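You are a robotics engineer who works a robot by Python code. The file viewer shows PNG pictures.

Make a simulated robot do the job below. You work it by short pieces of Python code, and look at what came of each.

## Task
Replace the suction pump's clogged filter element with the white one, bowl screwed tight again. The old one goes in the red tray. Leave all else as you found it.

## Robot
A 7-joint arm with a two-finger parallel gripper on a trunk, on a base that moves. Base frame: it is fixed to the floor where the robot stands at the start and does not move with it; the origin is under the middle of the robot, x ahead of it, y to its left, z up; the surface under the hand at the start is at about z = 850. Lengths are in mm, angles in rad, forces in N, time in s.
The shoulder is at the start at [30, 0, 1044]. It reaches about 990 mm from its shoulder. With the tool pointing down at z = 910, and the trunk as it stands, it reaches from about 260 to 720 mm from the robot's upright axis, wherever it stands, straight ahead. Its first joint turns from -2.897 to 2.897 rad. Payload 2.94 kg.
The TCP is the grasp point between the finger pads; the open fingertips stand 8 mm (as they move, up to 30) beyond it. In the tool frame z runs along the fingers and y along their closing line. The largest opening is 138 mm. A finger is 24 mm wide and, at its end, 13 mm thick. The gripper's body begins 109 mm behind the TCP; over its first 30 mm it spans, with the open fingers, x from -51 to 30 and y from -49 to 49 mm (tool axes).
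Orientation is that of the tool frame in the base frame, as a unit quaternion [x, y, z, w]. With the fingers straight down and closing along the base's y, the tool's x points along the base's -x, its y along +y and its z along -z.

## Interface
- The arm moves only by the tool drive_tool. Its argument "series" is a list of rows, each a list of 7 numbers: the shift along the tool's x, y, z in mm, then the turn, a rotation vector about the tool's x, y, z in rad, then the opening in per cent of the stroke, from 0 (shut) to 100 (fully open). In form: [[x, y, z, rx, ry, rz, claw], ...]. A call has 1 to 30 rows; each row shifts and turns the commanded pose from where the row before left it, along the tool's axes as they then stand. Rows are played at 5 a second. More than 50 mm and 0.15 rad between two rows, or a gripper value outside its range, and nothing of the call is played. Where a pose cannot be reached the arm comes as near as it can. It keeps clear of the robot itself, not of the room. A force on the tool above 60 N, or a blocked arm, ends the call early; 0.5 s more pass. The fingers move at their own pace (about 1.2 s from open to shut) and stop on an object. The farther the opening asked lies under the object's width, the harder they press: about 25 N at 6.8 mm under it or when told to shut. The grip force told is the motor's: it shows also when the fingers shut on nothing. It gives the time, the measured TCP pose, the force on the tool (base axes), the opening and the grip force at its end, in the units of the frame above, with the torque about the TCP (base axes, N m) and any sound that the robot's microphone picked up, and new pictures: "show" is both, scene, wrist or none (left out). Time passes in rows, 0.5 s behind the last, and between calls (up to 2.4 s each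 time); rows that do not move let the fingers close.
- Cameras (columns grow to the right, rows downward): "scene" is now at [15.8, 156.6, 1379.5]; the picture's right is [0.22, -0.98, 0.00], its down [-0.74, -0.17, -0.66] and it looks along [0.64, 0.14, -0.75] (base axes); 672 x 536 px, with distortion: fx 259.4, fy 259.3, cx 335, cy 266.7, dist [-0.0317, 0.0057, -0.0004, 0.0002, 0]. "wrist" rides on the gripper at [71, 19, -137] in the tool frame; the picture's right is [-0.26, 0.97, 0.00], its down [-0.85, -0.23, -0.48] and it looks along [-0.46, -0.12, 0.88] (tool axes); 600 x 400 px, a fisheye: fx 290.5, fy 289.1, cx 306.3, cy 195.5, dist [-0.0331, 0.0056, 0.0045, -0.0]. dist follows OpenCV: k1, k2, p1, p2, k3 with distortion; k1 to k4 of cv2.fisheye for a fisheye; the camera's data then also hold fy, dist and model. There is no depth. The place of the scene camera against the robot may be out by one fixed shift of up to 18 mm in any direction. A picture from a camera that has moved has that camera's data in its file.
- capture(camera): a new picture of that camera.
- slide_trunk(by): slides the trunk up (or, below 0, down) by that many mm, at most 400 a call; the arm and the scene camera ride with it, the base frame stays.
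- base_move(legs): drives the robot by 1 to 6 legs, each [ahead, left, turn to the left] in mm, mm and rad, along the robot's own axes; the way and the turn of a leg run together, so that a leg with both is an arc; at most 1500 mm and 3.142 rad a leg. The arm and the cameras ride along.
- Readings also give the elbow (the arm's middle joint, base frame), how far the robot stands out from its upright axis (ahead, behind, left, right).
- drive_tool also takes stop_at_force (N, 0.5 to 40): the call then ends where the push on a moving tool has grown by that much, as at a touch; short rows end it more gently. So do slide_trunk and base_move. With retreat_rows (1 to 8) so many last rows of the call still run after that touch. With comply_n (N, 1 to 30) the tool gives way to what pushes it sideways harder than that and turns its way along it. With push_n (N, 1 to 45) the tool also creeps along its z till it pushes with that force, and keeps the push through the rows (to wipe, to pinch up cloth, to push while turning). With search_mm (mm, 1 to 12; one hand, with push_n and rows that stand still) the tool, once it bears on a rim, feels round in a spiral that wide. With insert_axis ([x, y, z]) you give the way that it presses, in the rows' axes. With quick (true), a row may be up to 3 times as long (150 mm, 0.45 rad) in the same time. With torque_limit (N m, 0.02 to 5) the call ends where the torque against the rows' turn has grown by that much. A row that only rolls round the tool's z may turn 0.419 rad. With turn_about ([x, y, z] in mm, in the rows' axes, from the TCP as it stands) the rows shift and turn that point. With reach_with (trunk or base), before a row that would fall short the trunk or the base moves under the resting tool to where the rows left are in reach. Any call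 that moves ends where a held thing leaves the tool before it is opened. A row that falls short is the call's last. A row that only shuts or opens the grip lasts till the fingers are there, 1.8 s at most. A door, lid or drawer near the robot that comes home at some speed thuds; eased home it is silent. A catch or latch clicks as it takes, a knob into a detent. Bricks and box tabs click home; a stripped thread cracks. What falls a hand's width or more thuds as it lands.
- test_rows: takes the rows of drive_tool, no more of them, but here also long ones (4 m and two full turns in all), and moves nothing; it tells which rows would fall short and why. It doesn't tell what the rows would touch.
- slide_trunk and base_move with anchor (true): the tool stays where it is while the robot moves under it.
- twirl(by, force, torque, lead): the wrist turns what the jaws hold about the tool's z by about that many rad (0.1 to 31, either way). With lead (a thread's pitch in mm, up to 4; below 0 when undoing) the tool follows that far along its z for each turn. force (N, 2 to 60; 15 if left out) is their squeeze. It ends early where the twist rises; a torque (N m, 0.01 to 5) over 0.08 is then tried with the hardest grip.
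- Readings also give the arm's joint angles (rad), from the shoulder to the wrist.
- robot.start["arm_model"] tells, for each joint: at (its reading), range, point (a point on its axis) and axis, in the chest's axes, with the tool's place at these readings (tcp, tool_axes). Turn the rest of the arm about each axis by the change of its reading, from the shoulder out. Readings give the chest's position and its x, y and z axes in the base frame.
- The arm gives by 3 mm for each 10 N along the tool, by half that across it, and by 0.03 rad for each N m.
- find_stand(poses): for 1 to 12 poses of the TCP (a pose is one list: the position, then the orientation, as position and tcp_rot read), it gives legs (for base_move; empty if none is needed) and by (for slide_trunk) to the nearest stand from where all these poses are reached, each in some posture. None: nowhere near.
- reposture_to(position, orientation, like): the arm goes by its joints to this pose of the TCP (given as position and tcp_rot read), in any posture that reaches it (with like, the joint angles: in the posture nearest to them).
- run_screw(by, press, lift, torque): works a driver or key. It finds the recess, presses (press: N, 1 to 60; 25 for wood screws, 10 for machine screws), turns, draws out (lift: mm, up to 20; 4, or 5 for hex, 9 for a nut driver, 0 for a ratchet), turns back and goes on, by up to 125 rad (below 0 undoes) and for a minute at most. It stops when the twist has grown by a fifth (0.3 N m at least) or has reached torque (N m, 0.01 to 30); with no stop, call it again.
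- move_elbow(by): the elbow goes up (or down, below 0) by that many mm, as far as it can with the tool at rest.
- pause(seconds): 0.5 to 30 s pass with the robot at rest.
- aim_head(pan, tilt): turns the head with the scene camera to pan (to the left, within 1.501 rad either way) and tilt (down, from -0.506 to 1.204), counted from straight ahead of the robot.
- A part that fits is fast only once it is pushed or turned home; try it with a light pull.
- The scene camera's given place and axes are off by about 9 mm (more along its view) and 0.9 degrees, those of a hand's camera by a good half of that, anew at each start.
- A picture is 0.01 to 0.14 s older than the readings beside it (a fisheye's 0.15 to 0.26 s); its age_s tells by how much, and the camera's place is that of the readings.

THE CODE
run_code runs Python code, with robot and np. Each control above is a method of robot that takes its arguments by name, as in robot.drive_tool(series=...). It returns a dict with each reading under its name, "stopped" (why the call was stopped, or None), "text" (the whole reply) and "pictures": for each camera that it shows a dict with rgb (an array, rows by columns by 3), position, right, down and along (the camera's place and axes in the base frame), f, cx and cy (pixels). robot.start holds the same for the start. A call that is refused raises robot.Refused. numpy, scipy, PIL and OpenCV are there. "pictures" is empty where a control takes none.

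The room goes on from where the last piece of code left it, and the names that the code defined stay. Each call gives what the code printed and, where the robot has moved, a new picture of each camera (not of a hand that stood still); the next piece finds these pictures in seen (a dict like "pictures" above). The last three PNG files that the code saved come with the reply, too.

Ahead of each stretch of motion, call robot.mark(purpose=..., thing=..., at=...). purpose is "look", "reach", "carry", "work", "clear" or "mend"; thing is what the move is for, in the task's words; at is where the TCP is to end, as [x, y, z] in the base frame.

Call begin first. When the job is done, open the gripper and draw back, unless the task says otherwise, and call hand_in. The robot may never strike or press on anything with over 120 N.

Request:
begin()

```text
The code runs in /workdir/runs/start0.
clock: 0.0
position: [430.7, -39.4, 1066.9]
tcp_rot: [0.0, 1.0, 0.0, 0.0]
ft_force: [1.1, 0.0, -0.5]
wrist_torque: [0.02, -0.01, -0.03]
opening: 138.0
grasp_force: 0.0
joint angles: [0.066, 0.063, -0.033, 1.784, 0.002, 1.295, -0.101]
elbow: [86.4, -3.3, 1400.8]
trunk travel left (down, up): [-264.0, 189.0]
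robot x, y, heading: [-2.3, -2.5, -0.001]
stands out: [482.0, 283.0, 283.0, 283.0]
chest position: [-0.4, -0.1, 1043.4]
chest axes: [[1.0, 0.0, 0.0], [0.0, 1.0, 0.0], [0.0, 0.0, 1.0]]
head pan, tilt: [0.222, 0.853]
at 0 s; pictures: scene, wrist
```

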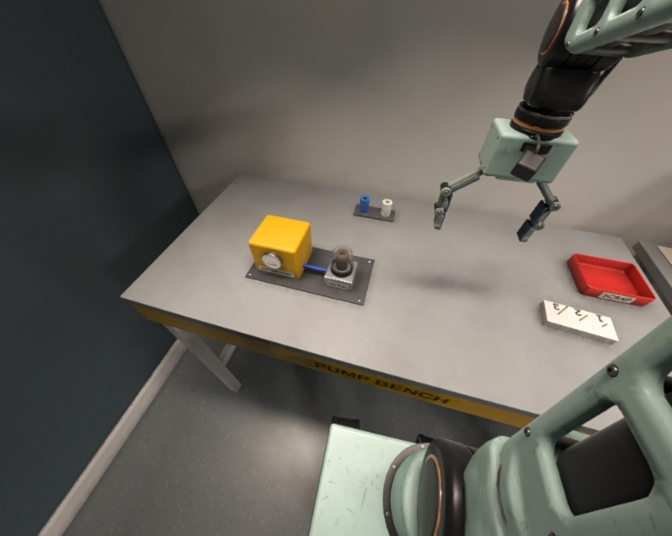

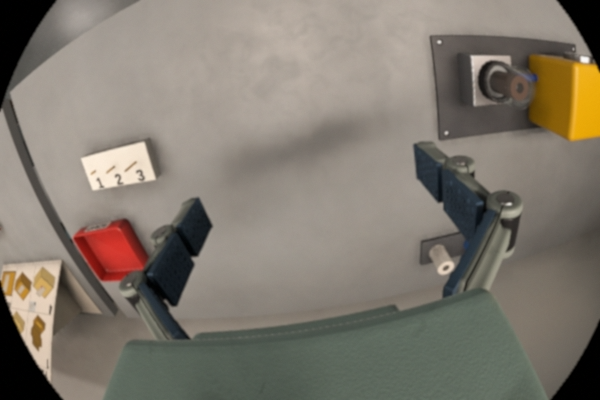

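```python
import cv2, json
from PIL import Image
s=robot.start
print({k:v for k,v in s.items() if k not in('pictures','text')})
for c,p in s['pictures'].items():
    print(c,{k:v for k,v in p.items() if k!='rgb'})
def crop(p,x0,y0,x1,y1,k,name):
    rgb=p['rgb'] if isinstance(p,dict) else p
    im=Image.fromarray(rgb.astype(np.uint8)).crop((x0,y0,x1,y1)).resize((int((x1-x0)*k),int((y1-y0)*k)),Image.BICUBIC); im.save(name)
crop(s['pictures']['scene'],235,180,415,320,6,'a.png')
crop(s['pictures']['wrist'],400,10,600,160,5,'b.png')
crop(s['pictures']['scene'],520,230,672,360,6,'c.png')
```

```text
{'stopped': None, 'clock': 0.0, 'position': [430.7, -39.4, 1066.9], 'tcp_rot': [0.0, 1.0, 0.0, 0.0], 'ft_force': [1.1, 0.0, -0.5], 'wrist_torque': [0.02, -0.01, -0.03], 'opening': 138.0, 'grasp_force': 0.0, 'joint angles': [0.066, 0.063, -0.033, 1.784, 0.002, 1.295, -0.101], 'elbow': [86.4, -3.3, 1400.8], 'trunk travel left (down, up)': [-264.0, 189.0], 'robot x, y, heading': [-2.3, -2.5, -0.001], 'stands out': [482.0, 283.0, 283.0, 283.0], 'chest position': [-0.4, -0.1, 1043.4], 'chest axes': [[1.0, 0.0, 0.0], [0.0, 1.0, 0.0], [0.0, 0.0, 1.0]], 'head pan, tilt': [0.222, 0.853], 'arm_model': {'at': [0.06632, 0.06248, -0.03403, 1.78442, 0.00227, 1.29486, -0.10088], 'range': [[-2.86234, 2.86234], [-1.46608, 2.05949], [-2.56563, 2.56563], [0.03491, 2.56563], [-2.86234, 2.86234], [-2.00713, 2.00713], [-3.00197, 3.00197]], 'point': [[30.0, 0.0, -140.0], [30.0, 0.0, 0.0], [36.7, -0.4, 107.8], [86.4, -4.9, 357.2], [202.9, -16.6, 359.5], [430.7, -39.7, 294.7], [430.7, -39.7, 224.7]], 'axis': [[0.0, 0.0, -1.0], [0.0663, 0.9978, 0.0], [0.0623, -0.0041, 0.9981], [0.1001, 0.995, -0.0021], [0.9572, -0.0969, -0.2726], [0.1007, 0.9949, 0.0], [-0.0001, 0.0, -1.0]], 'slides': [False, False, False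, False, False, False, False], 'tcp': [430.7, -39.7, 22.7], 'tool_axes': [[-1.0, -0.0001, 0.0001], [-0.0001, 1.0, 0.0], [-0.0001, 0.0, -1.0]]}}
scene {'position': array([  15.8,  156.6, 1379.5]), 'right': array([ 0.2195, -0.9756,  0.    ]), 'down': array([-0.7354, -0.1655, -0.6571]), 'along': array([ 0.6411,  0.1442, -0.7538]), 'f': 259.4, 'cx': 335.0, 'cy': 266.7, 'fy': 259.3, 'dist': array([-0.0317,  0.0057, -0.0004,  0.0002,  0.    ]), 'model': 'radial', 'age_s': 0.038}
wrist {'position': array([ 360.6,  -21.3, 1202.7]), 'right': array([ 2.616e-01,  9.652e-01, -2.000e-04]), 'down': array([ 0.8488, -0.2299,  0.4759]), 'along': array([ 0.4593, -0.1246, -0.8794]), 'f': 290.5, 'cx': 306.3, 'cy': 195.5, 'fy': 289.1, 'dist': array([-0.0331,  0.0056,  0.0045, -0.    ]), 'model': 'fisheye', 'age_s': 0.154}
at 0 s; pictures: a.png, b.png, c.png
```

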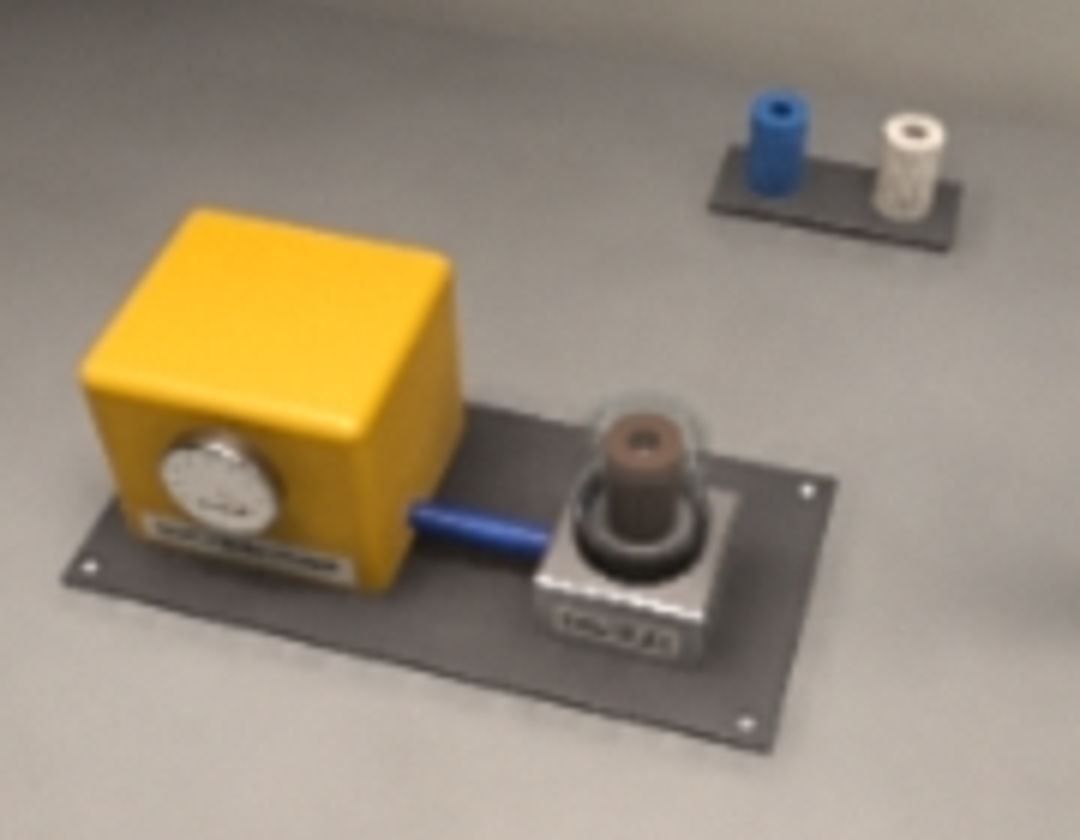

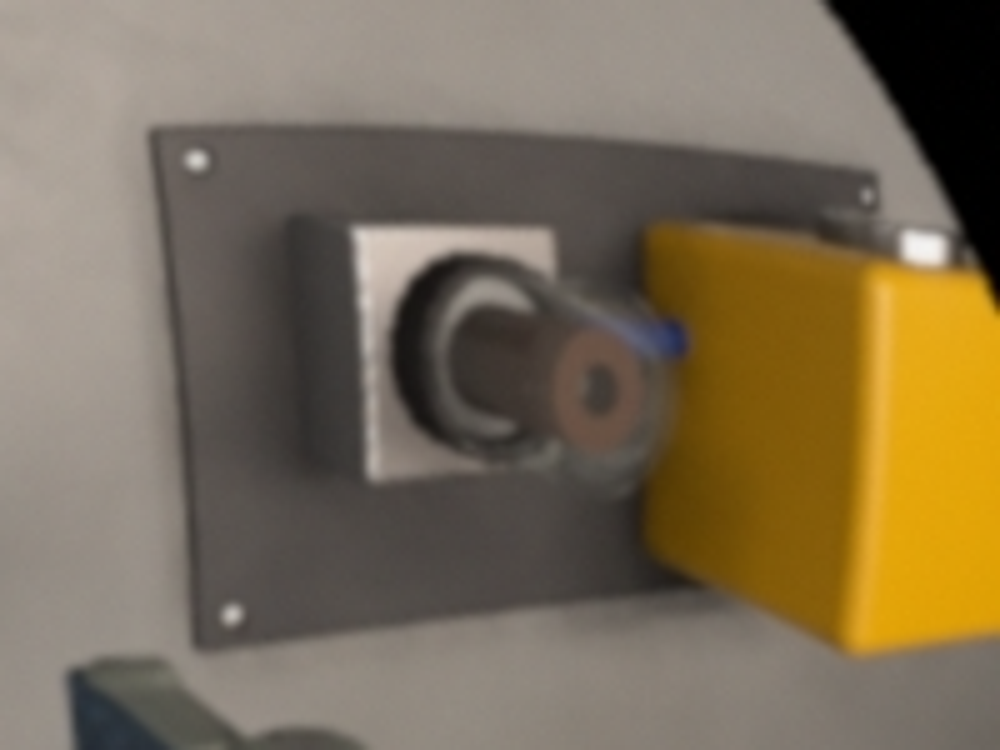

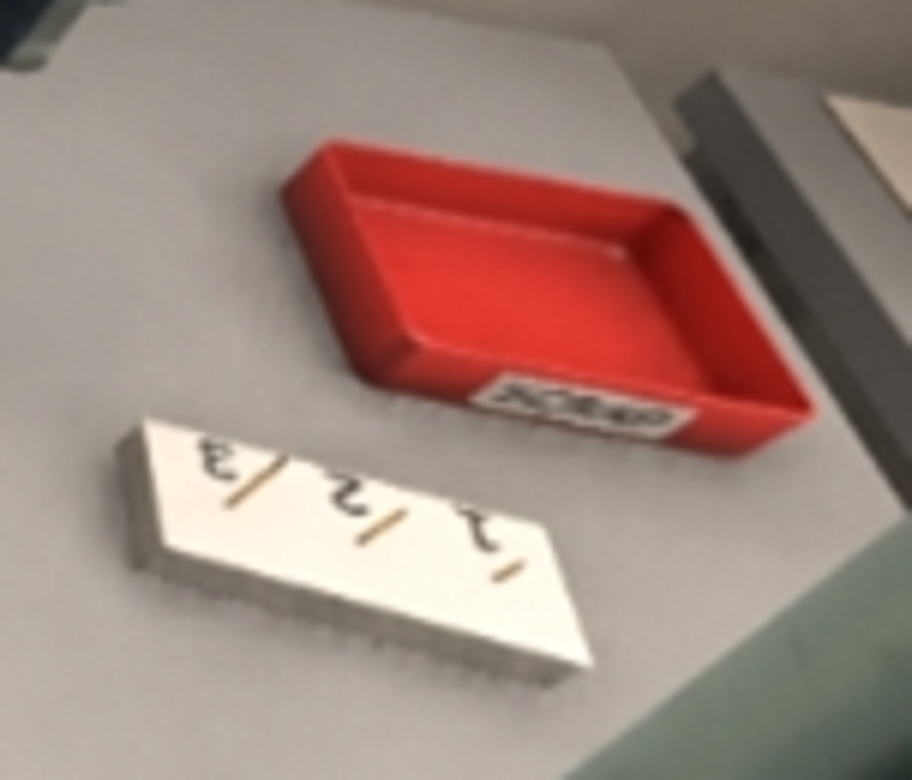

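```python
from scipy.spatial.transform import Rotation as Rot
from scipy.optimize import least_squares
def KK(p): return np.array([[p['f'],0,p['cx']],[0,p.get('fy',p['f']),p['cy']],[0,0,1.]])
def RC(p): return np.array([p['right'],p['down'],p['along']]).T
def ray(p,u,v):
    pt=np.array([[[u,v]]],float)
    if p['model']=='fisheye': q=cv2.fisheye.undistortPoints(pt,KK(p),np.array(p['dist'],float))
    else: q=cv2.undistortPoints(pt,KK(p),np.array(p['dist'],float))
    d=RC(p)@np.array([q[0,0,0],q[0,0,1],1.]); return np.array(p['position'],float),d/np.linalg.norm(d)
def onz(p,u,v,z):
    o,d=ray(p,u,v); return o+d*(z-o[2])/d[2]
def proj(p,X):
    X=np.atleast_2d(np.array(X,float)); c=(X-p['position'])@RC(p)
    if p['model']=='fisheye':
        r=np.hypot(c[:,0],c[:,1]); th=np.arctan2(r,c[:,2]); k=p['dist']
        td=th*(1+k[0]*th**2+k[1]*th**4+k[2]*th**6+k[3]*th**8)
        return np.c_[p['cx']+p['f']*td*c[:,0]/np.maximum(r,1e-9),p['cy']+p['fy']*td*c[:,1]/np.maximum(r,1e-9)]
    return cv2.projectPoints(c.reshape(-1,1,3),np.zeros(3),np.zeros(3),KK(p),np.array(p['dist'],float))[0].reshape(-1,2)
def tri(obs):
    A=np.zeros((3,3));b=np.zeros(3);rs=[ray(*o) for o in obs]
    for o,d in rs:
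        M=np.eye(3)-np.outer(d,d);A+=M;b+=M@o
    X=np.linalg.solve(A,b)
    return X.round(1),[round(float(np.linalg.norm(np.cross(X-o,d))),1) for o,d in rs]
S0=s['pictures']['scene'];W0=s['pictures']['wrist']
def sa(u,v): return (S0,235+(u+.5)/6-.5,180+(v+.5)/6-.5)
def wb(u,v): return (W0,400+(u+.5)/5-.5,10+(v+.5)/5-.5)
for n,a,b in [('screw near right',(745,723),(197,160)),('screw far right',(807,490),(231,614)),('screw near left',(90,567),(866,195)),('elem top',(643,437),(598,388)),('block near right top',(708,617),(355,228)),('block far right top',(739,491),(370,482)),('block near left top',(536,578),(553,230)),('pump top near right',(355,432),(878,275)),('pump top far right',(449,259),(852,648))]:
    print(n,tri([sa(*a),wb(*b)]))
print('white top',tri([sa(914,131),(W0,446,268)]))
crop(W0,400,215,490,295,10,'a.png')
crop(W0,60,120,200,300,5,'b.png')
```

```text
screw near right (array([382.7, 170.2, 823.5]), [11.1, 11.1])
screw far right (array([520.8, 162.6, 820.4]), [12.7, 12.7])
screw near left (array([404.4, 483.9, 813.6]), [12.2, 12.2])
elem top (array([441.5, 230.3, 920.9]), [11.9, 11.9])
block near right top (array([402.5, 193.1, 865.3]), [10.4, 10.4])
block far right top (array([474.1, 191.4, 862.9]), [12.4, 12.4])
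block near left top (array([408.6, 268.1, 860.8]), [11.6, 11.6])
pump top near right (array([415.4, 344.7, 925.5]), [10.5, 10.5])
pump top far right (array([526.9, 338.8, 924.1]), [11.7, 11.7])
white top (array([769. , 142.8, 856.4]), [13.2, 13.2])
at 0 s; pictures: a.png, b.png
```

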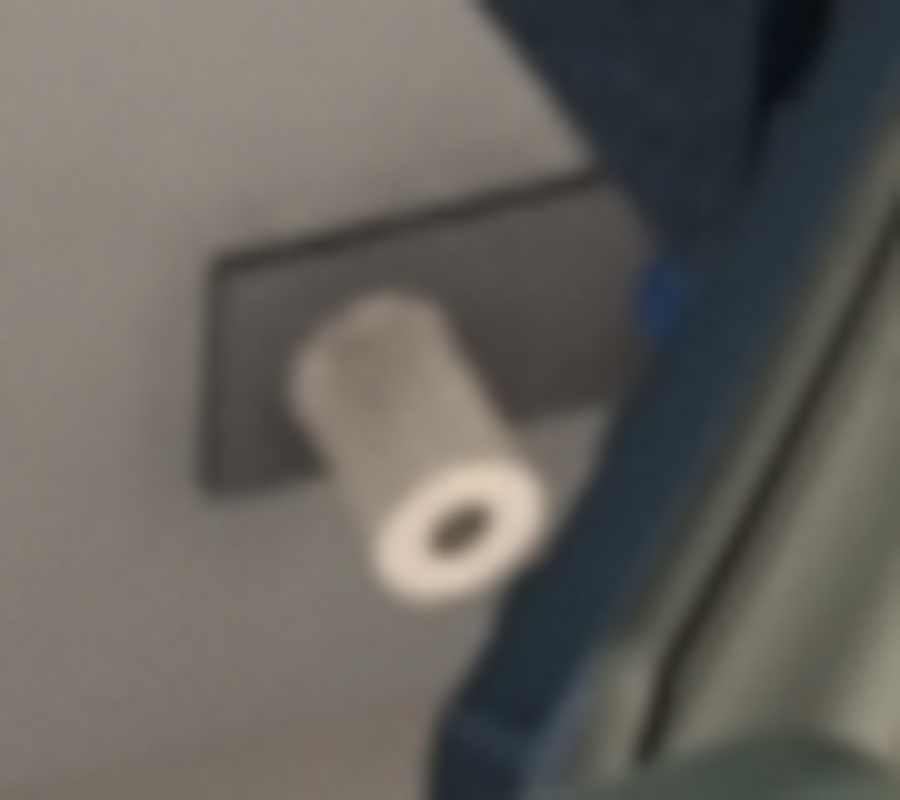

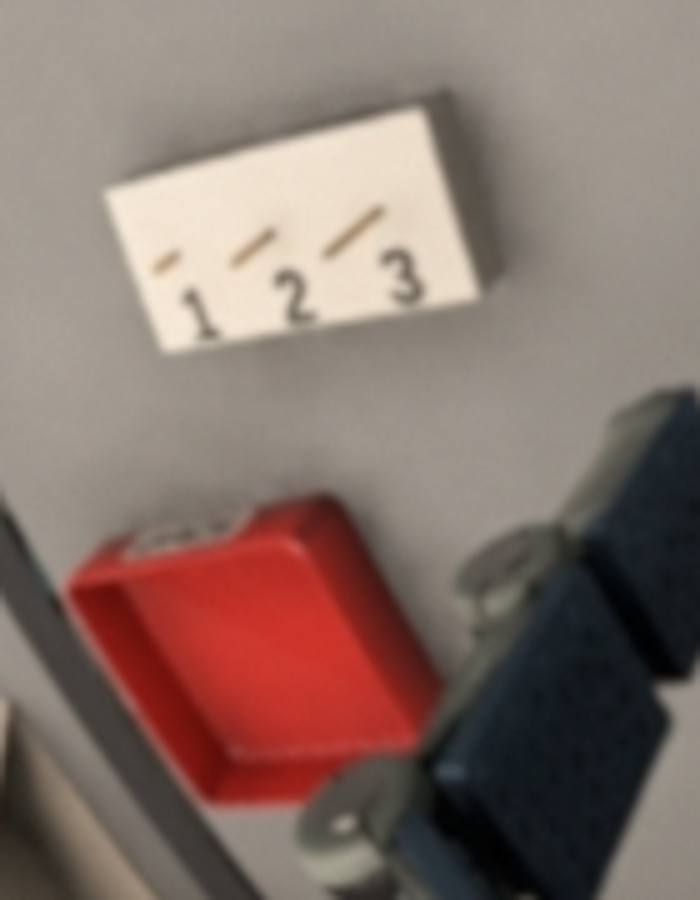

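```python
crop(S0,420,100,590,255,6,'a.png')
crop(W0,380,120,540,310,5,'b.png')
crop(W0,100,180,240,350,5,'c.png')
def Tpose(r): return np.array(r['position'],float),Rot.from_quat(r['tcp_rot']).as_matrix()
p,R=Tpose(s)
for q in ([12,69,8],[-12,69,8],[12,-69,8],[-12,-69,8]):
    X=p+R@np.array(q); print(q,((proj(S0,X)-[420,100]+.5)*6).round(),proj(W0,X).round(1))
```

```text
[12, 69, 8] [[175. 796.]] [[424.1 139.4]]
[-12, 69, 8] [[170. 747.]] [[427.7 177.6]]
[12, -69, 8] [[644. 864.]] [[191.4 197. ]]
[-12, -69, 8] [[624. 812.]] [[207.4 229. ]]
at 0 s; pictures: a.png, b.png, c.png
```

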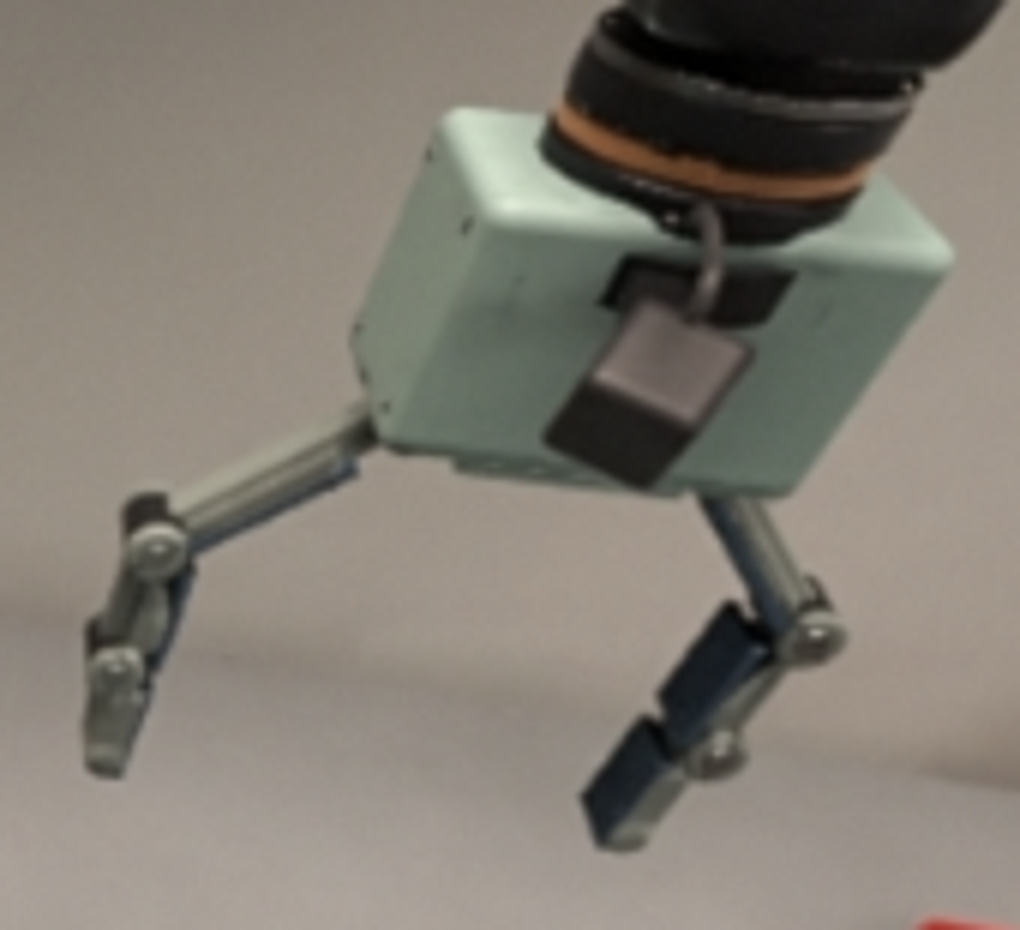

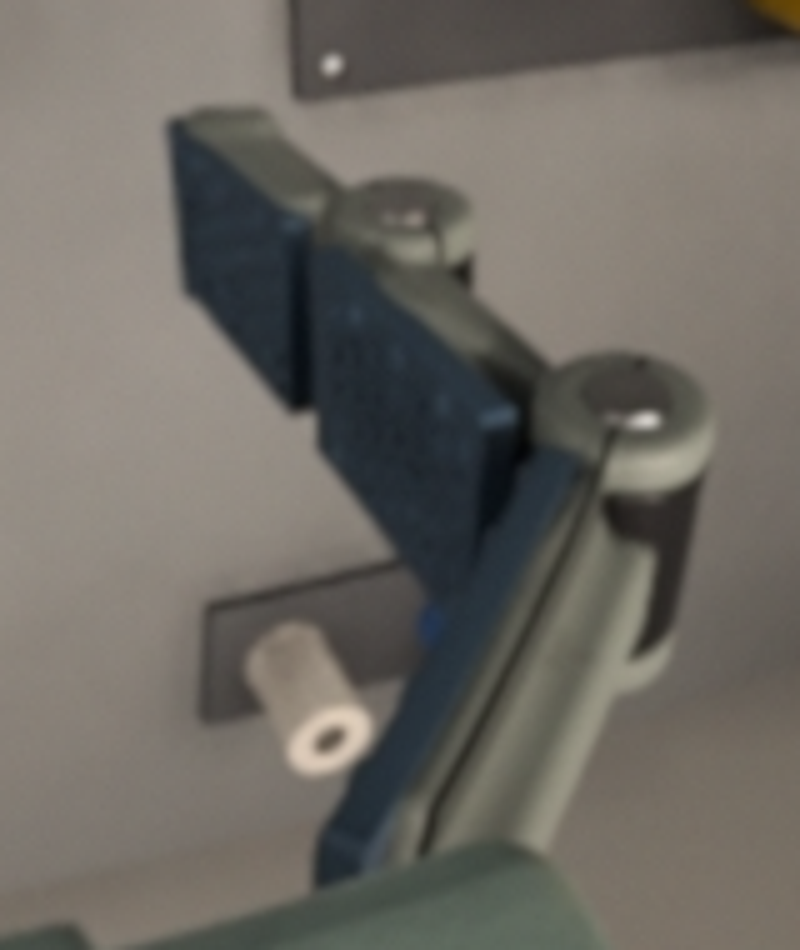

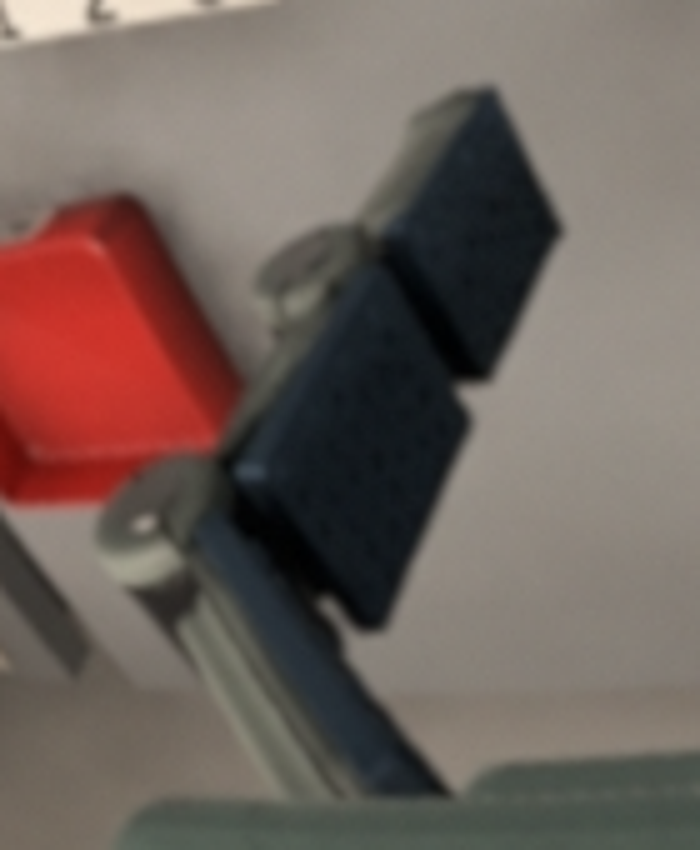

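```python
# views: name -> (picture, tool pos, tool R); obs: list of (view, point, u, v, sigma)
V={'S0':S0,'W0':W0}
OB=[]
def add(view,x0,y0,k,d,sig=0.5):
    for n,(u,v) in d.items(): OB.append((view,n,x0+(u+.5)/k-.5,y0+(v+.5)/k-.5,sig))
add('S0',235,180,6,dict(s_nr=(745,723),s_fr=(807,490),s_nl=(90,567),etop=(643,437),wtop=(914,131)),0.4)
add('S0',235,180,6,dict(b_nr=(708,617),b_fr=(739,491),b_nl=(536,578),p_nr=(355,432),p_fr=(449,259),h_nr=(950,243),h_fr=(962,183)),0.8)
add('W0',400,10,5,dict(s_nr=(197,160),s_fr=(231,614),s_nl=(866,195),etop=(598,388)),0.4)
add('W0',400,10,5,dict(b_nr=(355,228),b_fr=(370,482),b_nl=(553,230),p_nr=(878,275),p_fr=(852,648)),0.8)
add('W0',400,215,10,dict(wtop=(458,531)),0.4)
add('W0',400,215,10,dict(h_nr=(218,270),h_fr=(208,497)),0.8)
add('S0',520,230,6,dict(x_fl=(145,417),x_nl=(167,545),x_nr=(593,665),x_fr=(543,522)),0.6)
add('W0',60,120,5,dict(x_fl=(480,298),x_nl=(424,106),x_nr=(104,191),x_fr=(163,353)),0.6)
add('S0',520,230,6,dict(t_nl=(415,340),t_nr=(813,412),t_fr=(678,205)),0.9)
add('W0',60,120,5,dict(t_nl=(300,545),t_nr=(68,587),t_fr=(212,803)),0.9)
def corr(p,c):
    q=dict(p);M=RC(p);q['position']=np.array(p['position'])+M@c[:3]
    M2=M@Rot.from_rotvec(c[3:6]).as_matrix();q['right'],q['down'],q['along']=M2.T;return q
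# finger pad corners at full opening (tool frame), unknown half width hw, half opening ho, tip z
p0,R0=Tpose(s)
FO=[('W0',p0,R0,1,1,413.2,143.6),('W0',p0,R0,-1,1,416.4,177.6),('W0',p0,R0,1,-1,198.4,196.8),('W0',p0,R0,-1,-1,212.4,226.0),
    ('S0',p0,R0,1,-1,420+598/6-.4,100+848/6-.4),('S0',p0,R0,-1,-1,420+581/6-.4,100+797/6-.4),('S0',p0,R0,1,1,420+126/6-.4,100+776/6-.4)]
PRI=[('s_nr',2,855,8),('s_fr',2,855,8),('s_nl',2,855,8)]
SAME=[('s_nr','s_fr'),('s_nr','s_nl'),('b_nr','b_fr'),('b_nr','b_nl'),('p_nr','p_fr'),('x_fl','x_nl'),('x_fl','x_nr'),('x_fl','x_fr'),('t_nl','t_nr'),('t_nl','t_fr'),('h_nr','h_fr')]
def BA(verbose=True):
    global CS,CW,PT,FG
    names=sorted({o[1] for o in OB}); names=[n for n in names if sum(o[1]==n for o in OB)>1]; idx={n:i for i,n in enumerate(names)}
    X0=np.array([tri([(V[o[0]],o[2],o[3]) for o in OB if o[1]==n])[0] for n in names])
    ob=[o for o in OB if o[1] in idx]
    byv={v:[o for o in ob if o[0]==v] for v in V}
    def res(x):
        cs,cw,fg=x[:6],x[6:12],x[12:15];X=x[15:].reshape(-1,3)
        C={v:corr(V[v],cs if v[0]=='S' else cw) for v in V}
        r=[]
        for v,os in byv.items():
            if os: r+=list(((proj(C[v],X[[idx[o[1]] for o in os]])-np.array([o[2:4] for o in os]))/np.array([o[4] for o in os])[:,None]).ravel())
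        for v,p,R,a,b,u,w in FO: r+=list((proj(C[v],p+R@(fg*[a,b,1]))[0]-[u,w])/0.8)
        r+=list(cs/[12,12,14,.012,.012,.012])+list(cw/[3.5,3.5,5,.008,.008,.008])+list((fg-[11.5,69,8])/[1,1.5,2])
        for n,a,val,sg in PRI: r.append((X[idx[n],a]-val)/sg)
        for a,b in SAME:
            if a in idx and b in idx: r.append((X[idx[a],2]-X[idx[b],2])/0.5)
        r.append((X[idx['h_nr'],2]-X[idx['s_nr'],2])/3)
        return np.array(r)
    o=least_squares(res,np.r_[np.zeros(12),11.5,69,8,X0.ravel()],x_scale=np.r_[[1,1,1,.002,.002,.002]*2,np.ones(3+X0.size)])
    CS,CW,FG=o.x[:6],o.x[6:12],o.x[12:15];PT={n:o.x[15:].reshape(-1,3)[i] for n,i in idx.items()}
    sd=np.sqrt(np.diag(np.linalg.inv(o.jac.T@o.jac)))
    if verbose:
        np.set_printoptions(suppress=True,precision=4)
        print('cost',o.cost,len(o.fun)-len(o.x));print('CS',CS,'\nCW',CW,sd[6:12],'\nFG',FG)
        for n,i in idx.items(): print(n,PT[n].round(1),sd[15+3*i:18+3*i].round(1))
        k=0
        for v,os in byv.items():
            for q in os:
                e=o.fun[k:k+2];k+=2
                if np.abs(e).max()>2: print('  big',q[:2],(e*q[4]).round(1))
BA()
```

```text
cost 11.058496257265968 48
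CS [16.5664 -2.3977 18.0065 -0.0134  0.0134  0.0019] 
CW [ -0.1959  -0.8068 -11.795   -0.004    0.0077   0.0015] [1.0169 1.224  2.743  0.0055 0.005  0.0032] 
FG [11.5357 68.2502  9.0145]
b_fr [454.9 172.2 893.5] [2.1 3.1 3.5]
b_nl [394.  242.4 893.5] [2.  4.1 3.5]
b_nr [389.8 175.7 893.6] [1.8 3.1 3.5]
etop [424.2 207.7 948.2] [1.5 3.3 2.8]
h_fr [734.4  92.1 853.5] [6.4 2.9 4.6]
h_nr [681.1  94.9 853.5] [5.4 2.8 4.5]
p_fr [500.2 303.9 955. ] [2.5 5.  3.2]
p_nr [399.8 311.2 955. ] [2.  4.9 3.2]
s_fr [498.6 145.6 853.4] [2.3 2.7 3.6]
s_nl [389.4 437.  853.5] [2.3 6.7 3.6]
s_nr [371.4 154.3 853.5] [1.8 2.7 3.6]
t_fr [ 611.4 -524.7  883.7] [5.6 9.9 6. ]
t_nl [ 507.5 -378.   883.7] [3.7 7.  6. ]
t_nr [ 499.9 -519.6  883.7] [3.9 9.5 6. ]
wtop [713.1 123.4 897.4] [6.2 3.1 4.9]
x_fl [ 451.5 -265.2  874.4] [2.1 3.6 4.4]
x_fr [ 432.  -400.9  874.5] [2.3 5.6 4.4]
x_nl [ 393.4 -255.9  874.4] [1.9 3.5 4.4]
x_nr [ 373.7 -392.1  874.4] [2.1 5.4 4.4]
at 0 s; pictures: none, as the robot has not moved
```

```python
DOWN=Rot.from_quat([0,1,0,0]).as_matrix()
def Ryaw(a): return Rot.from_rotvec([0,0,a]).as_matrix()@DOWN
last=s
def pct(mm): return float(np.clip(mm/138*100,0,100))
def mkrows(p,R,path):
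    rows=[]
    for q,Q,c in path:
        rows.append([*map(float,R.T@(np.array(q)-p)),*map(float,Rot.from_matrix(R.T@Q).as_rotvec()),float(c)]);p,R=np.array(q,float),Q
    return rows
def line(p,R,q,Q,c0,c1,step=40,astep=0.12,nmin=2):
    q=np.array(q,float);rv=Rot.from_matrix(R.T@Q).as_rotvec()
    n=max(nmin,int(np.ceil(1.5*max(np.linalg.norm(q-p)/step,np.linalg.norm(rv)/astep))))
    out=[]
    for i in range(1,n+1):
        t=i/n;t=t*t*(3-2*t);out.append((p+(q-p)*t,R@Rot.from_rotvec(rv*t).as_matrix(),c0+(c1-c0)*t))
    return out
def rep(r):
    print({k:r[k] for k in r if k not in('pictures','text','elbow','stands out','chest axes','head pan, tilt','arm_model')})
for q in ([423,208,950],[713,123,900],[713,123,1000],[555,-450,900],[555,-450,1000]):
    print(q,robot.test_rows(series=mkrows(p0,R0,[(q,DOWN,50)]))['text'])
print(robot.find_stand(poses=[[423,208,950,0,1,0,0],[713,123,900,0,1,0,0],[713,123,990,0,1,0,0],[555,-450,900,0,1,0,0],[555,-450,990,0,1,0,0]])['text'])
Sc=corr(S0,CS)
print('table edge',onz(Sc,121,296,850),onz(Sc,538,415,850))
robot.mark(purpose='reach',thing='filter bowl',at=[423,208,1020])
last=robot.drive_tool(series=mkrows(p0,R0,line(p0,R0,[423,208,1020],DOWN,100,pct(80))),show='both');rep(last)
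S1,W1=last['pictures']['scene'],last['pictures']['wrist'];r1=last
crop(W1,200,40,440,280,4,'a.png')
crop(S1,235,100,415,320,5,'b.png')
```

```text
[423, 208, 950] every row is in reach
[713, 123, 900] every row is in reach
[713, 123, 1000] would fall short: row 1 (row 1: the arm is stretched; short by 22.0 mm and 0.0 rad; the last pose is in reach with the trunk moved by 100.0 mm; with reach_with the robot looks for a place from which the rows are in reach)
[555, -450, 900] every row is in reach
[555, -450, 1000] would fall short: row 1 (row 1: the arm is stretched; short by 18.0 mm and 0.0 rad; the last pose is in reach with the trunk moved by 50.0 mm; with reach_with the robot looks for a place from which the rows are in reach)
legs: [[75.0, -75.0, 0.0]]
by: 100.0
table edge [260.2975 715.1095 850.    ] [ 199.0844 -200.0863  850.    ]
{'stopped': None, 'clock': 2.6, 'position': [423.7, 207.2, 1019.5], 'tcp_rot': [-0.001, 1.0, -0.002, -0.002], 'ft_force': [0.3, -0.7, -0.3], 'wrist_torque': [0.04, 0.02, 0.0], 'opening': 78.6, 'grasp_force': 0.1, 'joint angles': [-0.293, 0.213, 0.225, 1.74, -0.052, 1.199, 0.532], "joints allow a turn about the tool's z of": [2.443, -3.665], 'trunk travel left (down, up)': [-264.0, 189.0], 'robot x, y, heading': [-2.3, -2.5, -0.001], 'chest position': [-0.5, -0.1, 1043.4]}
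at 3 s; pictures: scene, wrist, a.png, b.png
```

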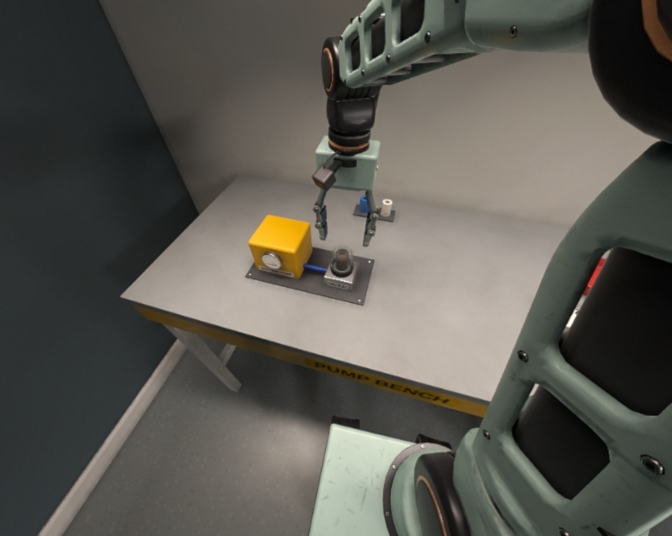

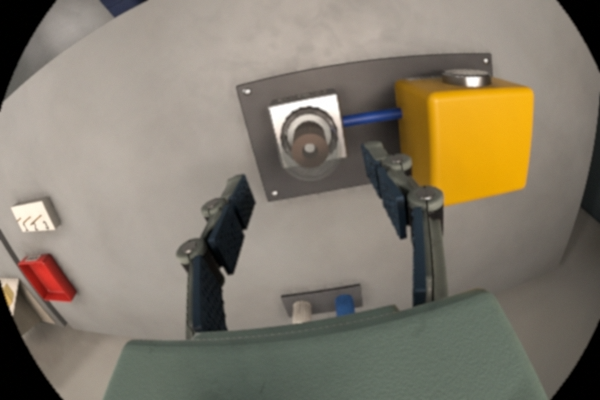

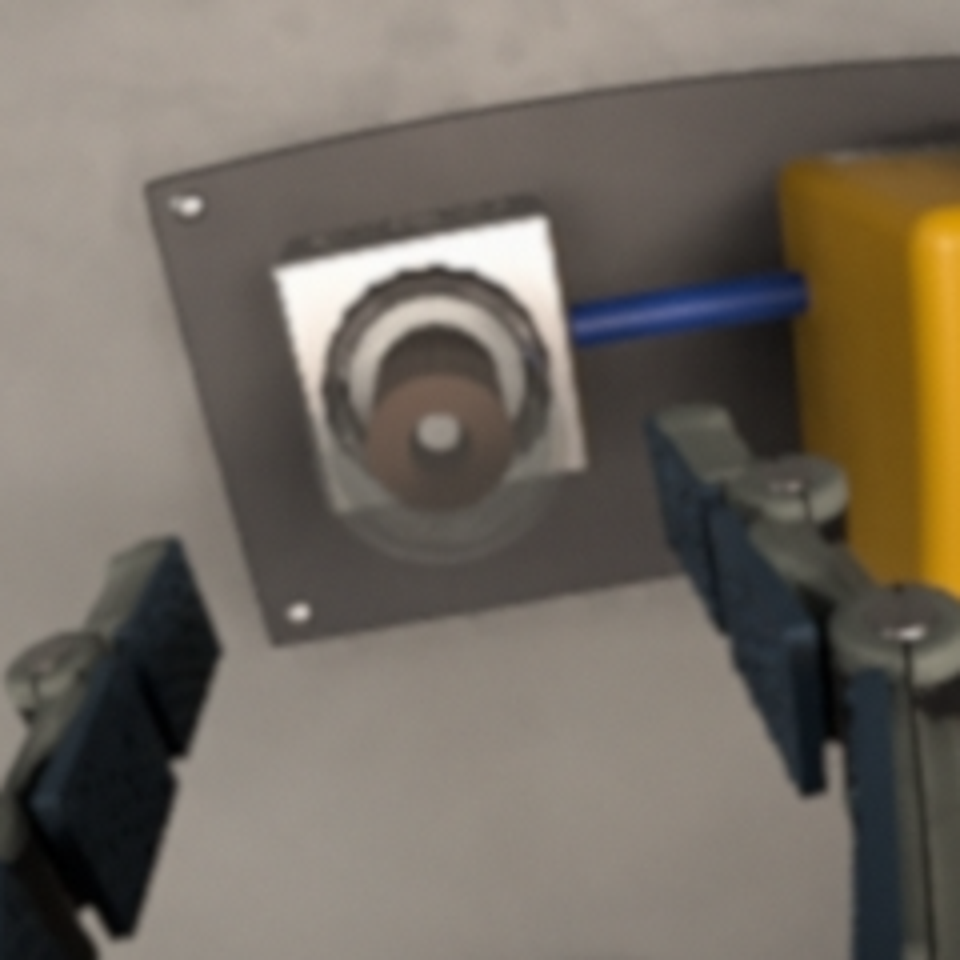

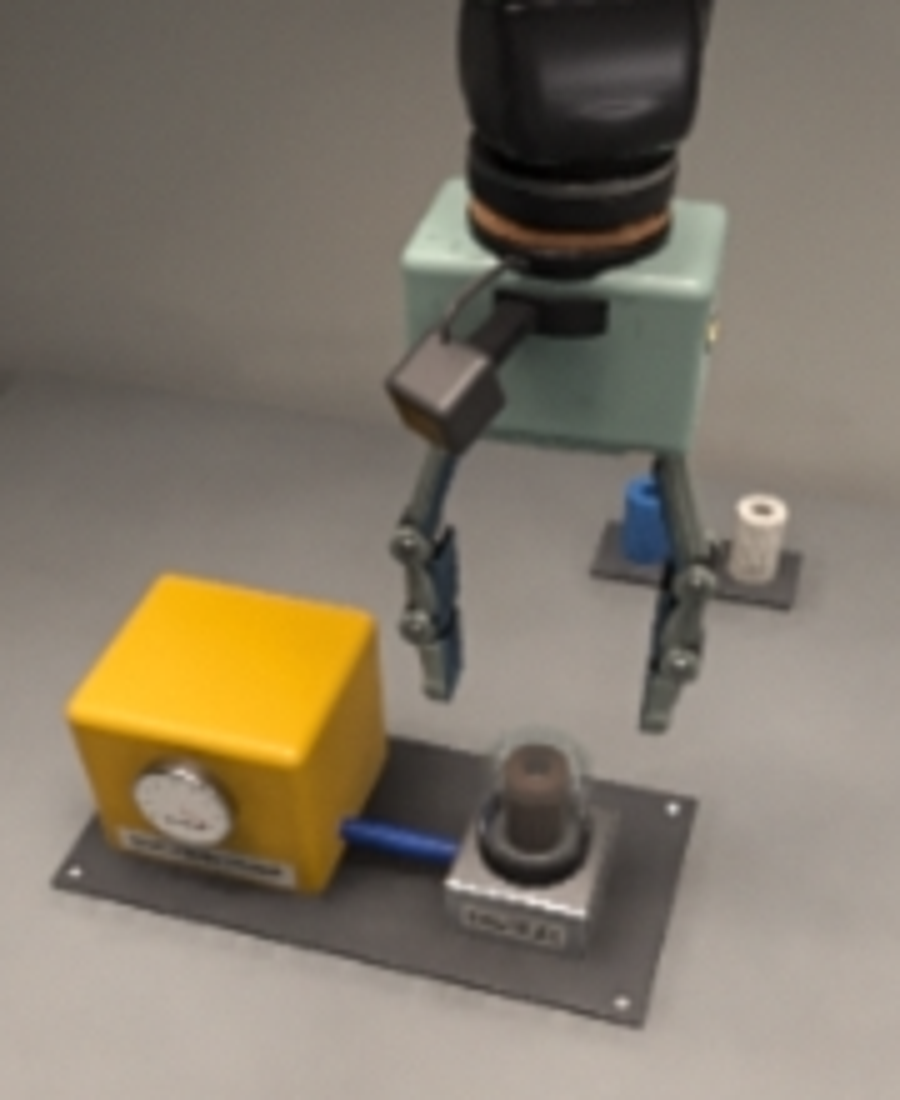

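```python
def grab(cam,n=4):
    ps=[robot.capture(camera=cam)['pictures'][cam] for _ in range(n)]
    p=dict(ps[-1]);p['rgb']=np.mean([q['rgb'].astype(float) for q in ps],0);return p
W1=grab('wrist');S1=grab('scene')
print({k:v for k,v in W1.items() if k!='rgb'});print({k:v for k,v in r1['pictures']['wrist'].items() if k!='rgb'})
crop(W1,260,80,360,190,9,'a.png')
crop(W1,380,40,550,220,5,'b.png')
crop(W1,270,270,380,335,8,'c.png')
def blob(p,u,v,r=4):
    g=p['rgb'].astype(float).mean(2);u0,v0=int(round(u)),int(round(v));w=g[v0-r:v0+r+1,u0-r:u0+r+1]
    w=np.clip(w-(np.median(w)+0.35*(w.max()-np.median(w))),0,None);yy,xx=np.mgrid[-r:r+1,-r:r+1];w=w*(xx**2+yy**2<=r*r)
    return round(u0+(w*xx).sum()/w.sum(),2),round(v0+(w*yy).sum()/w.sum(),2)
print(blob(W1,247,91),blob(W1,274,193),blob(W1,486,61))
```

```text
{'position': array([ 353.9,  226.9, 1157.2]), 'right': array([ 0.2603,  0.9655, -0.0048]), 'down': array([ 0.8515, -0.2273,  0.4726]), 'along': array([ 0.4552, -0.1271, -0.8813]), 'f': 290.5, 'cx': 306.3, 'cy': 195.5, 'fy': 289.1, 'dist': array([-0.0331,  0.0056,  0.0045, -0.    ]), 'model': 'fisheye', 'age_s': 0.171}
{'position': array([ 353.9,  226.9, 1157.2]), 'right': array([ 0.2603,  0.9655, -0.0048]), 'down': array([ 0.8515, -0.2273,  0.4726]), 'along': array([ 0.4552, -0.1271, -0.8813]), 'f': 290.5, 'cx': 306.3, 'cy': 195.5, 'fy': 289.1, 'dist': array([-0.0331,  0.0056,  0.0045, -0.    ]), 'model': 'fisheye', 'age_s': 0.171}
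(np.float64(247.05), np.float64(90.9)) (np.float64(274.4), np.float64(192.63)) (np.float64(485.38), np.float64(60.1))
at 3 s; pictures: a.png, b.png, c.png
```

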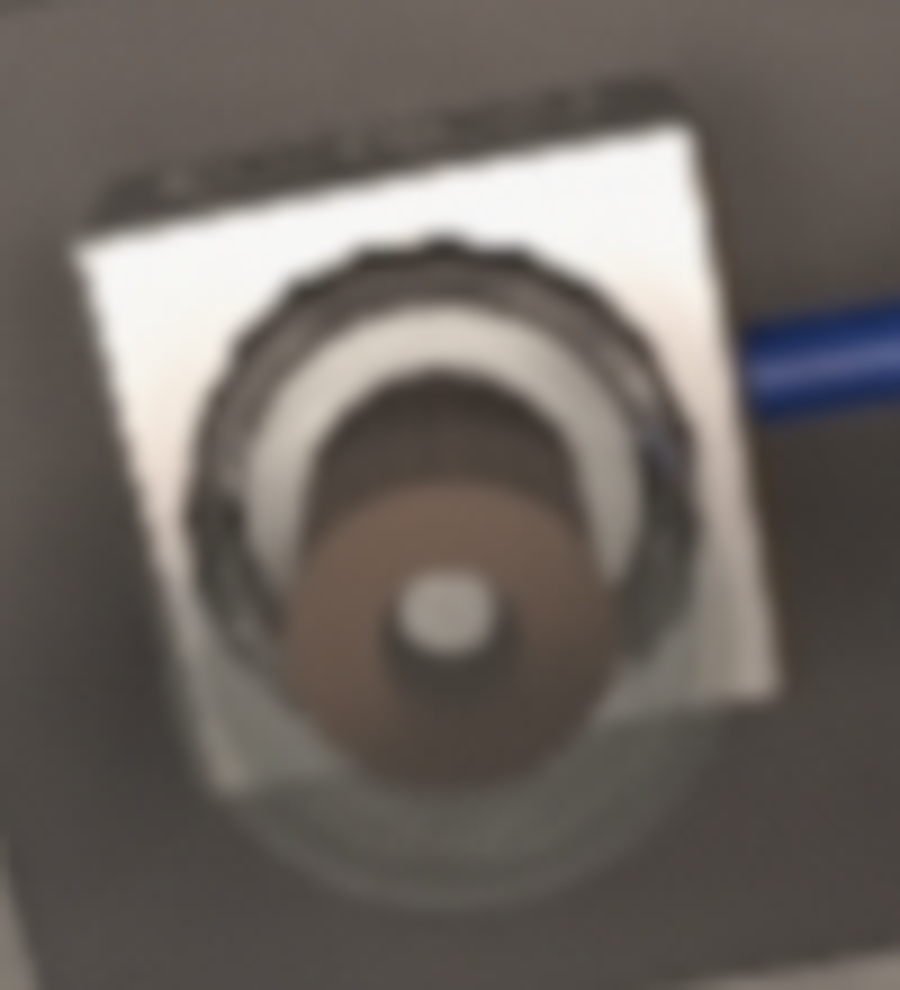

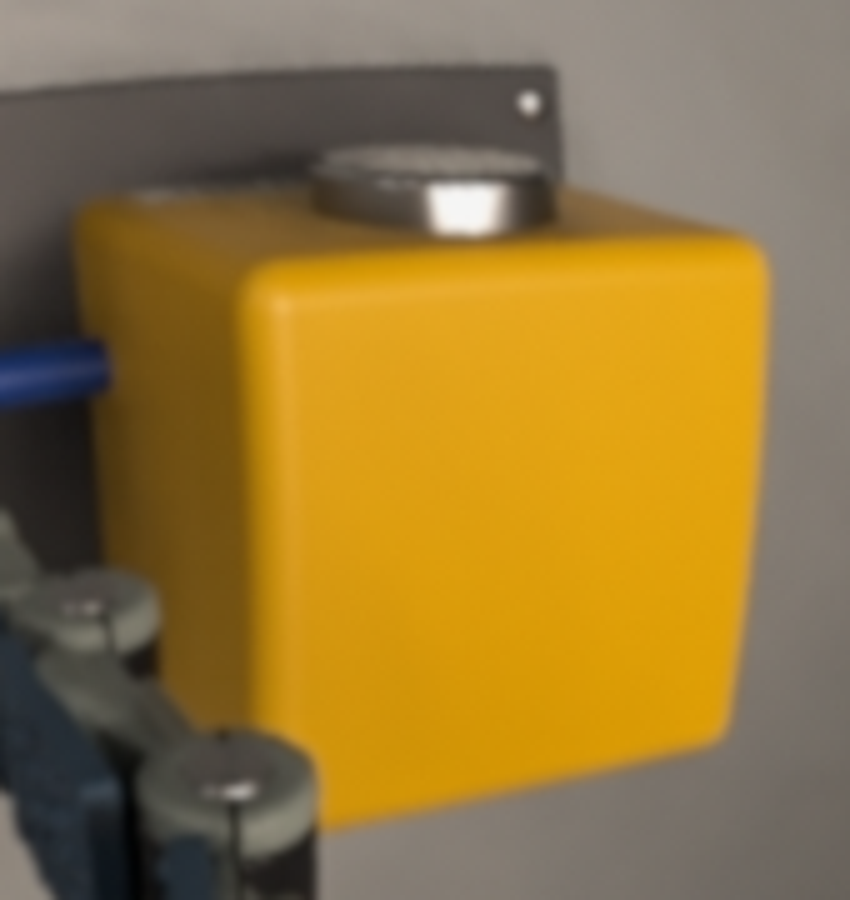

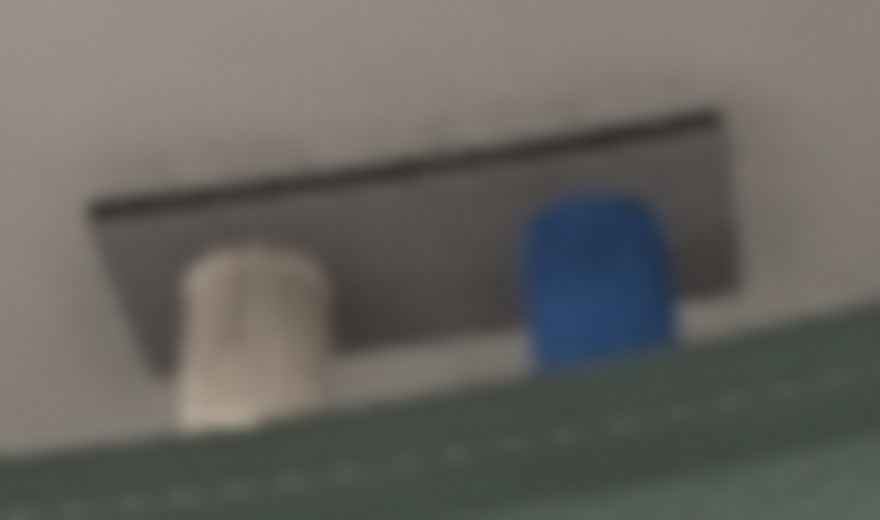

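```python
V['W1']=W1
add('W1',0,0,1,dict(s_nr=(246.6,91.1),s_fr=(274.4,192.6),s_nl=(485.4,60.1)),0.4)
add('W1',260,80,9,dict(etop=(449,637)),0.4)
add('W1',260,80,9,dict(b_nr=(74,248),b_nl=(690,122),b_fr=(218,800)),0.7)
add('W1',380,40,5,dict(p_nr=(275,295)),1.5)
add('W1',270,270,8,dict(h_nr=(88,218),h_fr=(152,380),h_nl=(722,122),h_fl=(742,292)),0.7)
add('S0',235,180,6,dict(h_nl=(709,203),h_fl=(731,146)),0.8)
PRI=[('s_nr',2,855,15)]
BA()
def circ(c,r,z,n=60):
    a=np.linspace(0,2*np.pi,n);return np.c_[c[0]+r*np.cos(a),c[1]+r*np.sin(a),np.full(n,z)]
def cc(p): return corr(p,CW if p['model']=='fisheye' else CS)
def over(p,box,k,curves,name,gain=1.0):
    x0,y0,x1,y1=box
    im=np.array(Image.fromarray(np.clip(p['rgb']*gain,0,255).astype(np.uint8)).crop(box).resize(((x1-x0)*k,(y1-y0)*k),Image.BICUBIC))
    cols=[(255,0,0),(0,255,0),(0,200,255),(255,0,255),(255,255,0),(255,255,255)]
    for i,c in enumerate(curves):
        for u,v in (proj(cc(p),c)-[x0,y0]+.5)*k-.5: cv2.circle(im,(int(round(u)),int(round(v))),1,cols[i%6],-1)
    Image.fromarray(im).save(name)
def w1(u,v,z): return onz(cc(W1),260+(u+.5)/9-.5,80+(v+.5)/9-.5,z).round(1)
zb=PT['b_nr'][2];ze=PT['etop'][2]
cs=[w1(*q,zb) for q in [(74,248),(690,122),(218,800),(783,697)]];print(cs,np.mean(cs,0))
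print('elem',w1(280,640,ze),w1(617,630,ze),'hole',w1(383,640,ze),w1(517,635,ze),'ring',w1(188,495,zb+8),w1(698,480,zb+8))
C=PT['etop'][:2]
cv=[circ(C,14,ze),circ(C,26,zb),circ(C,26,zb+12),circ(C,23,ze+10)]
over(W1,(260,80,360,190),9,cv,'a.png');over(W0,(460,40,550,120),10,cv,'b.png');over(S1,(315,235,370,295),15,cv,'c.png')
```

```text
cost 17.414650006516943 68
CS [16.5236 -0.0998 11.0365 -0.011   0.0065  0.0021] 
CW [ -1.5603  -0.6574 -12.7846  -0.0025   0.0145   0.0012] [0.7046 1.1529 2.2233 0.0046 0.0033 0.0012] 
FG [11.6311 68.7545  9.4685]
b_fr [455.4 176.7 890.5] [1.3 0.8 2.5]
b_nl [392.6 247.3 890.6] [1.2 0.8 2.5]
b_nr [388.9 180.  890.6] [1.2 0.7 2.5]
etop [423.6 211.6 946.7] [1.  0.5 2.4]
h_fl [748.6 224.  849.7] [23.   1.4 18. ]
h_fr [737.5  95.3 852.4] [2.7 1.3 3. ]
h_nl [687.7 226.9 854.3] [16.9  1.3 15.3]
h_nr [682.8  98.4 852.4] [2.3 1.2 2.9]
p_fr [500.9 309.9 953.5] [1.8 2.1 2.9]
p_nr [399.8 318.4 953.5] [1.3 1.5 2.9]
s_fr [498.8 149.1 851.8] [1.4 0.7 2.4]
s_nl [387.5 444.5 852. ] [1.2 1.  2.5]
s_nr [370.1 156.8 852. ] [1.2 0.6 2.4]
t_fr [ 615.  -527.8  878.8] [4.9 8.  5.4]
t_nl [ 510.  -380.9  878.8] [3.4 5.7 5.3]
t_nr [ 502.3 -523.1  878.8] [3.4 7.4 5.4]
wtop [716.9 127.4 895. ] [3.9 1.5 4.2]
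x_fl [ 453.  -267.   869.8] [1.9 2.5 3.5]
x_fr [ 433.4 -403.6  869.9] [2.  3.6 3.5]
x_nl [ 394.1 -257.8  869.8] [1.7 2.3 3.5]
x_nr [ 374.4 -395.1  869.8] [1.8 3.4 3.5]
[array([388.7, 180.2, 890.6]), array([392.2, 247.2, 890.6]), array([455.5, 176.9, 890.6]), array([459.6, 242.8, 890.6])] [424.    211.775 890.6  ]
elem [419.9 196.9 946.7] [426.8 226.3 946.7] hole [422.4 205.8 946.7] [425.  217.5 946.7] ring [417.1 185.4 898.6] [429.4 238.6 898.6]
at 3 s; pictures: a.png, b.png, c.png
```

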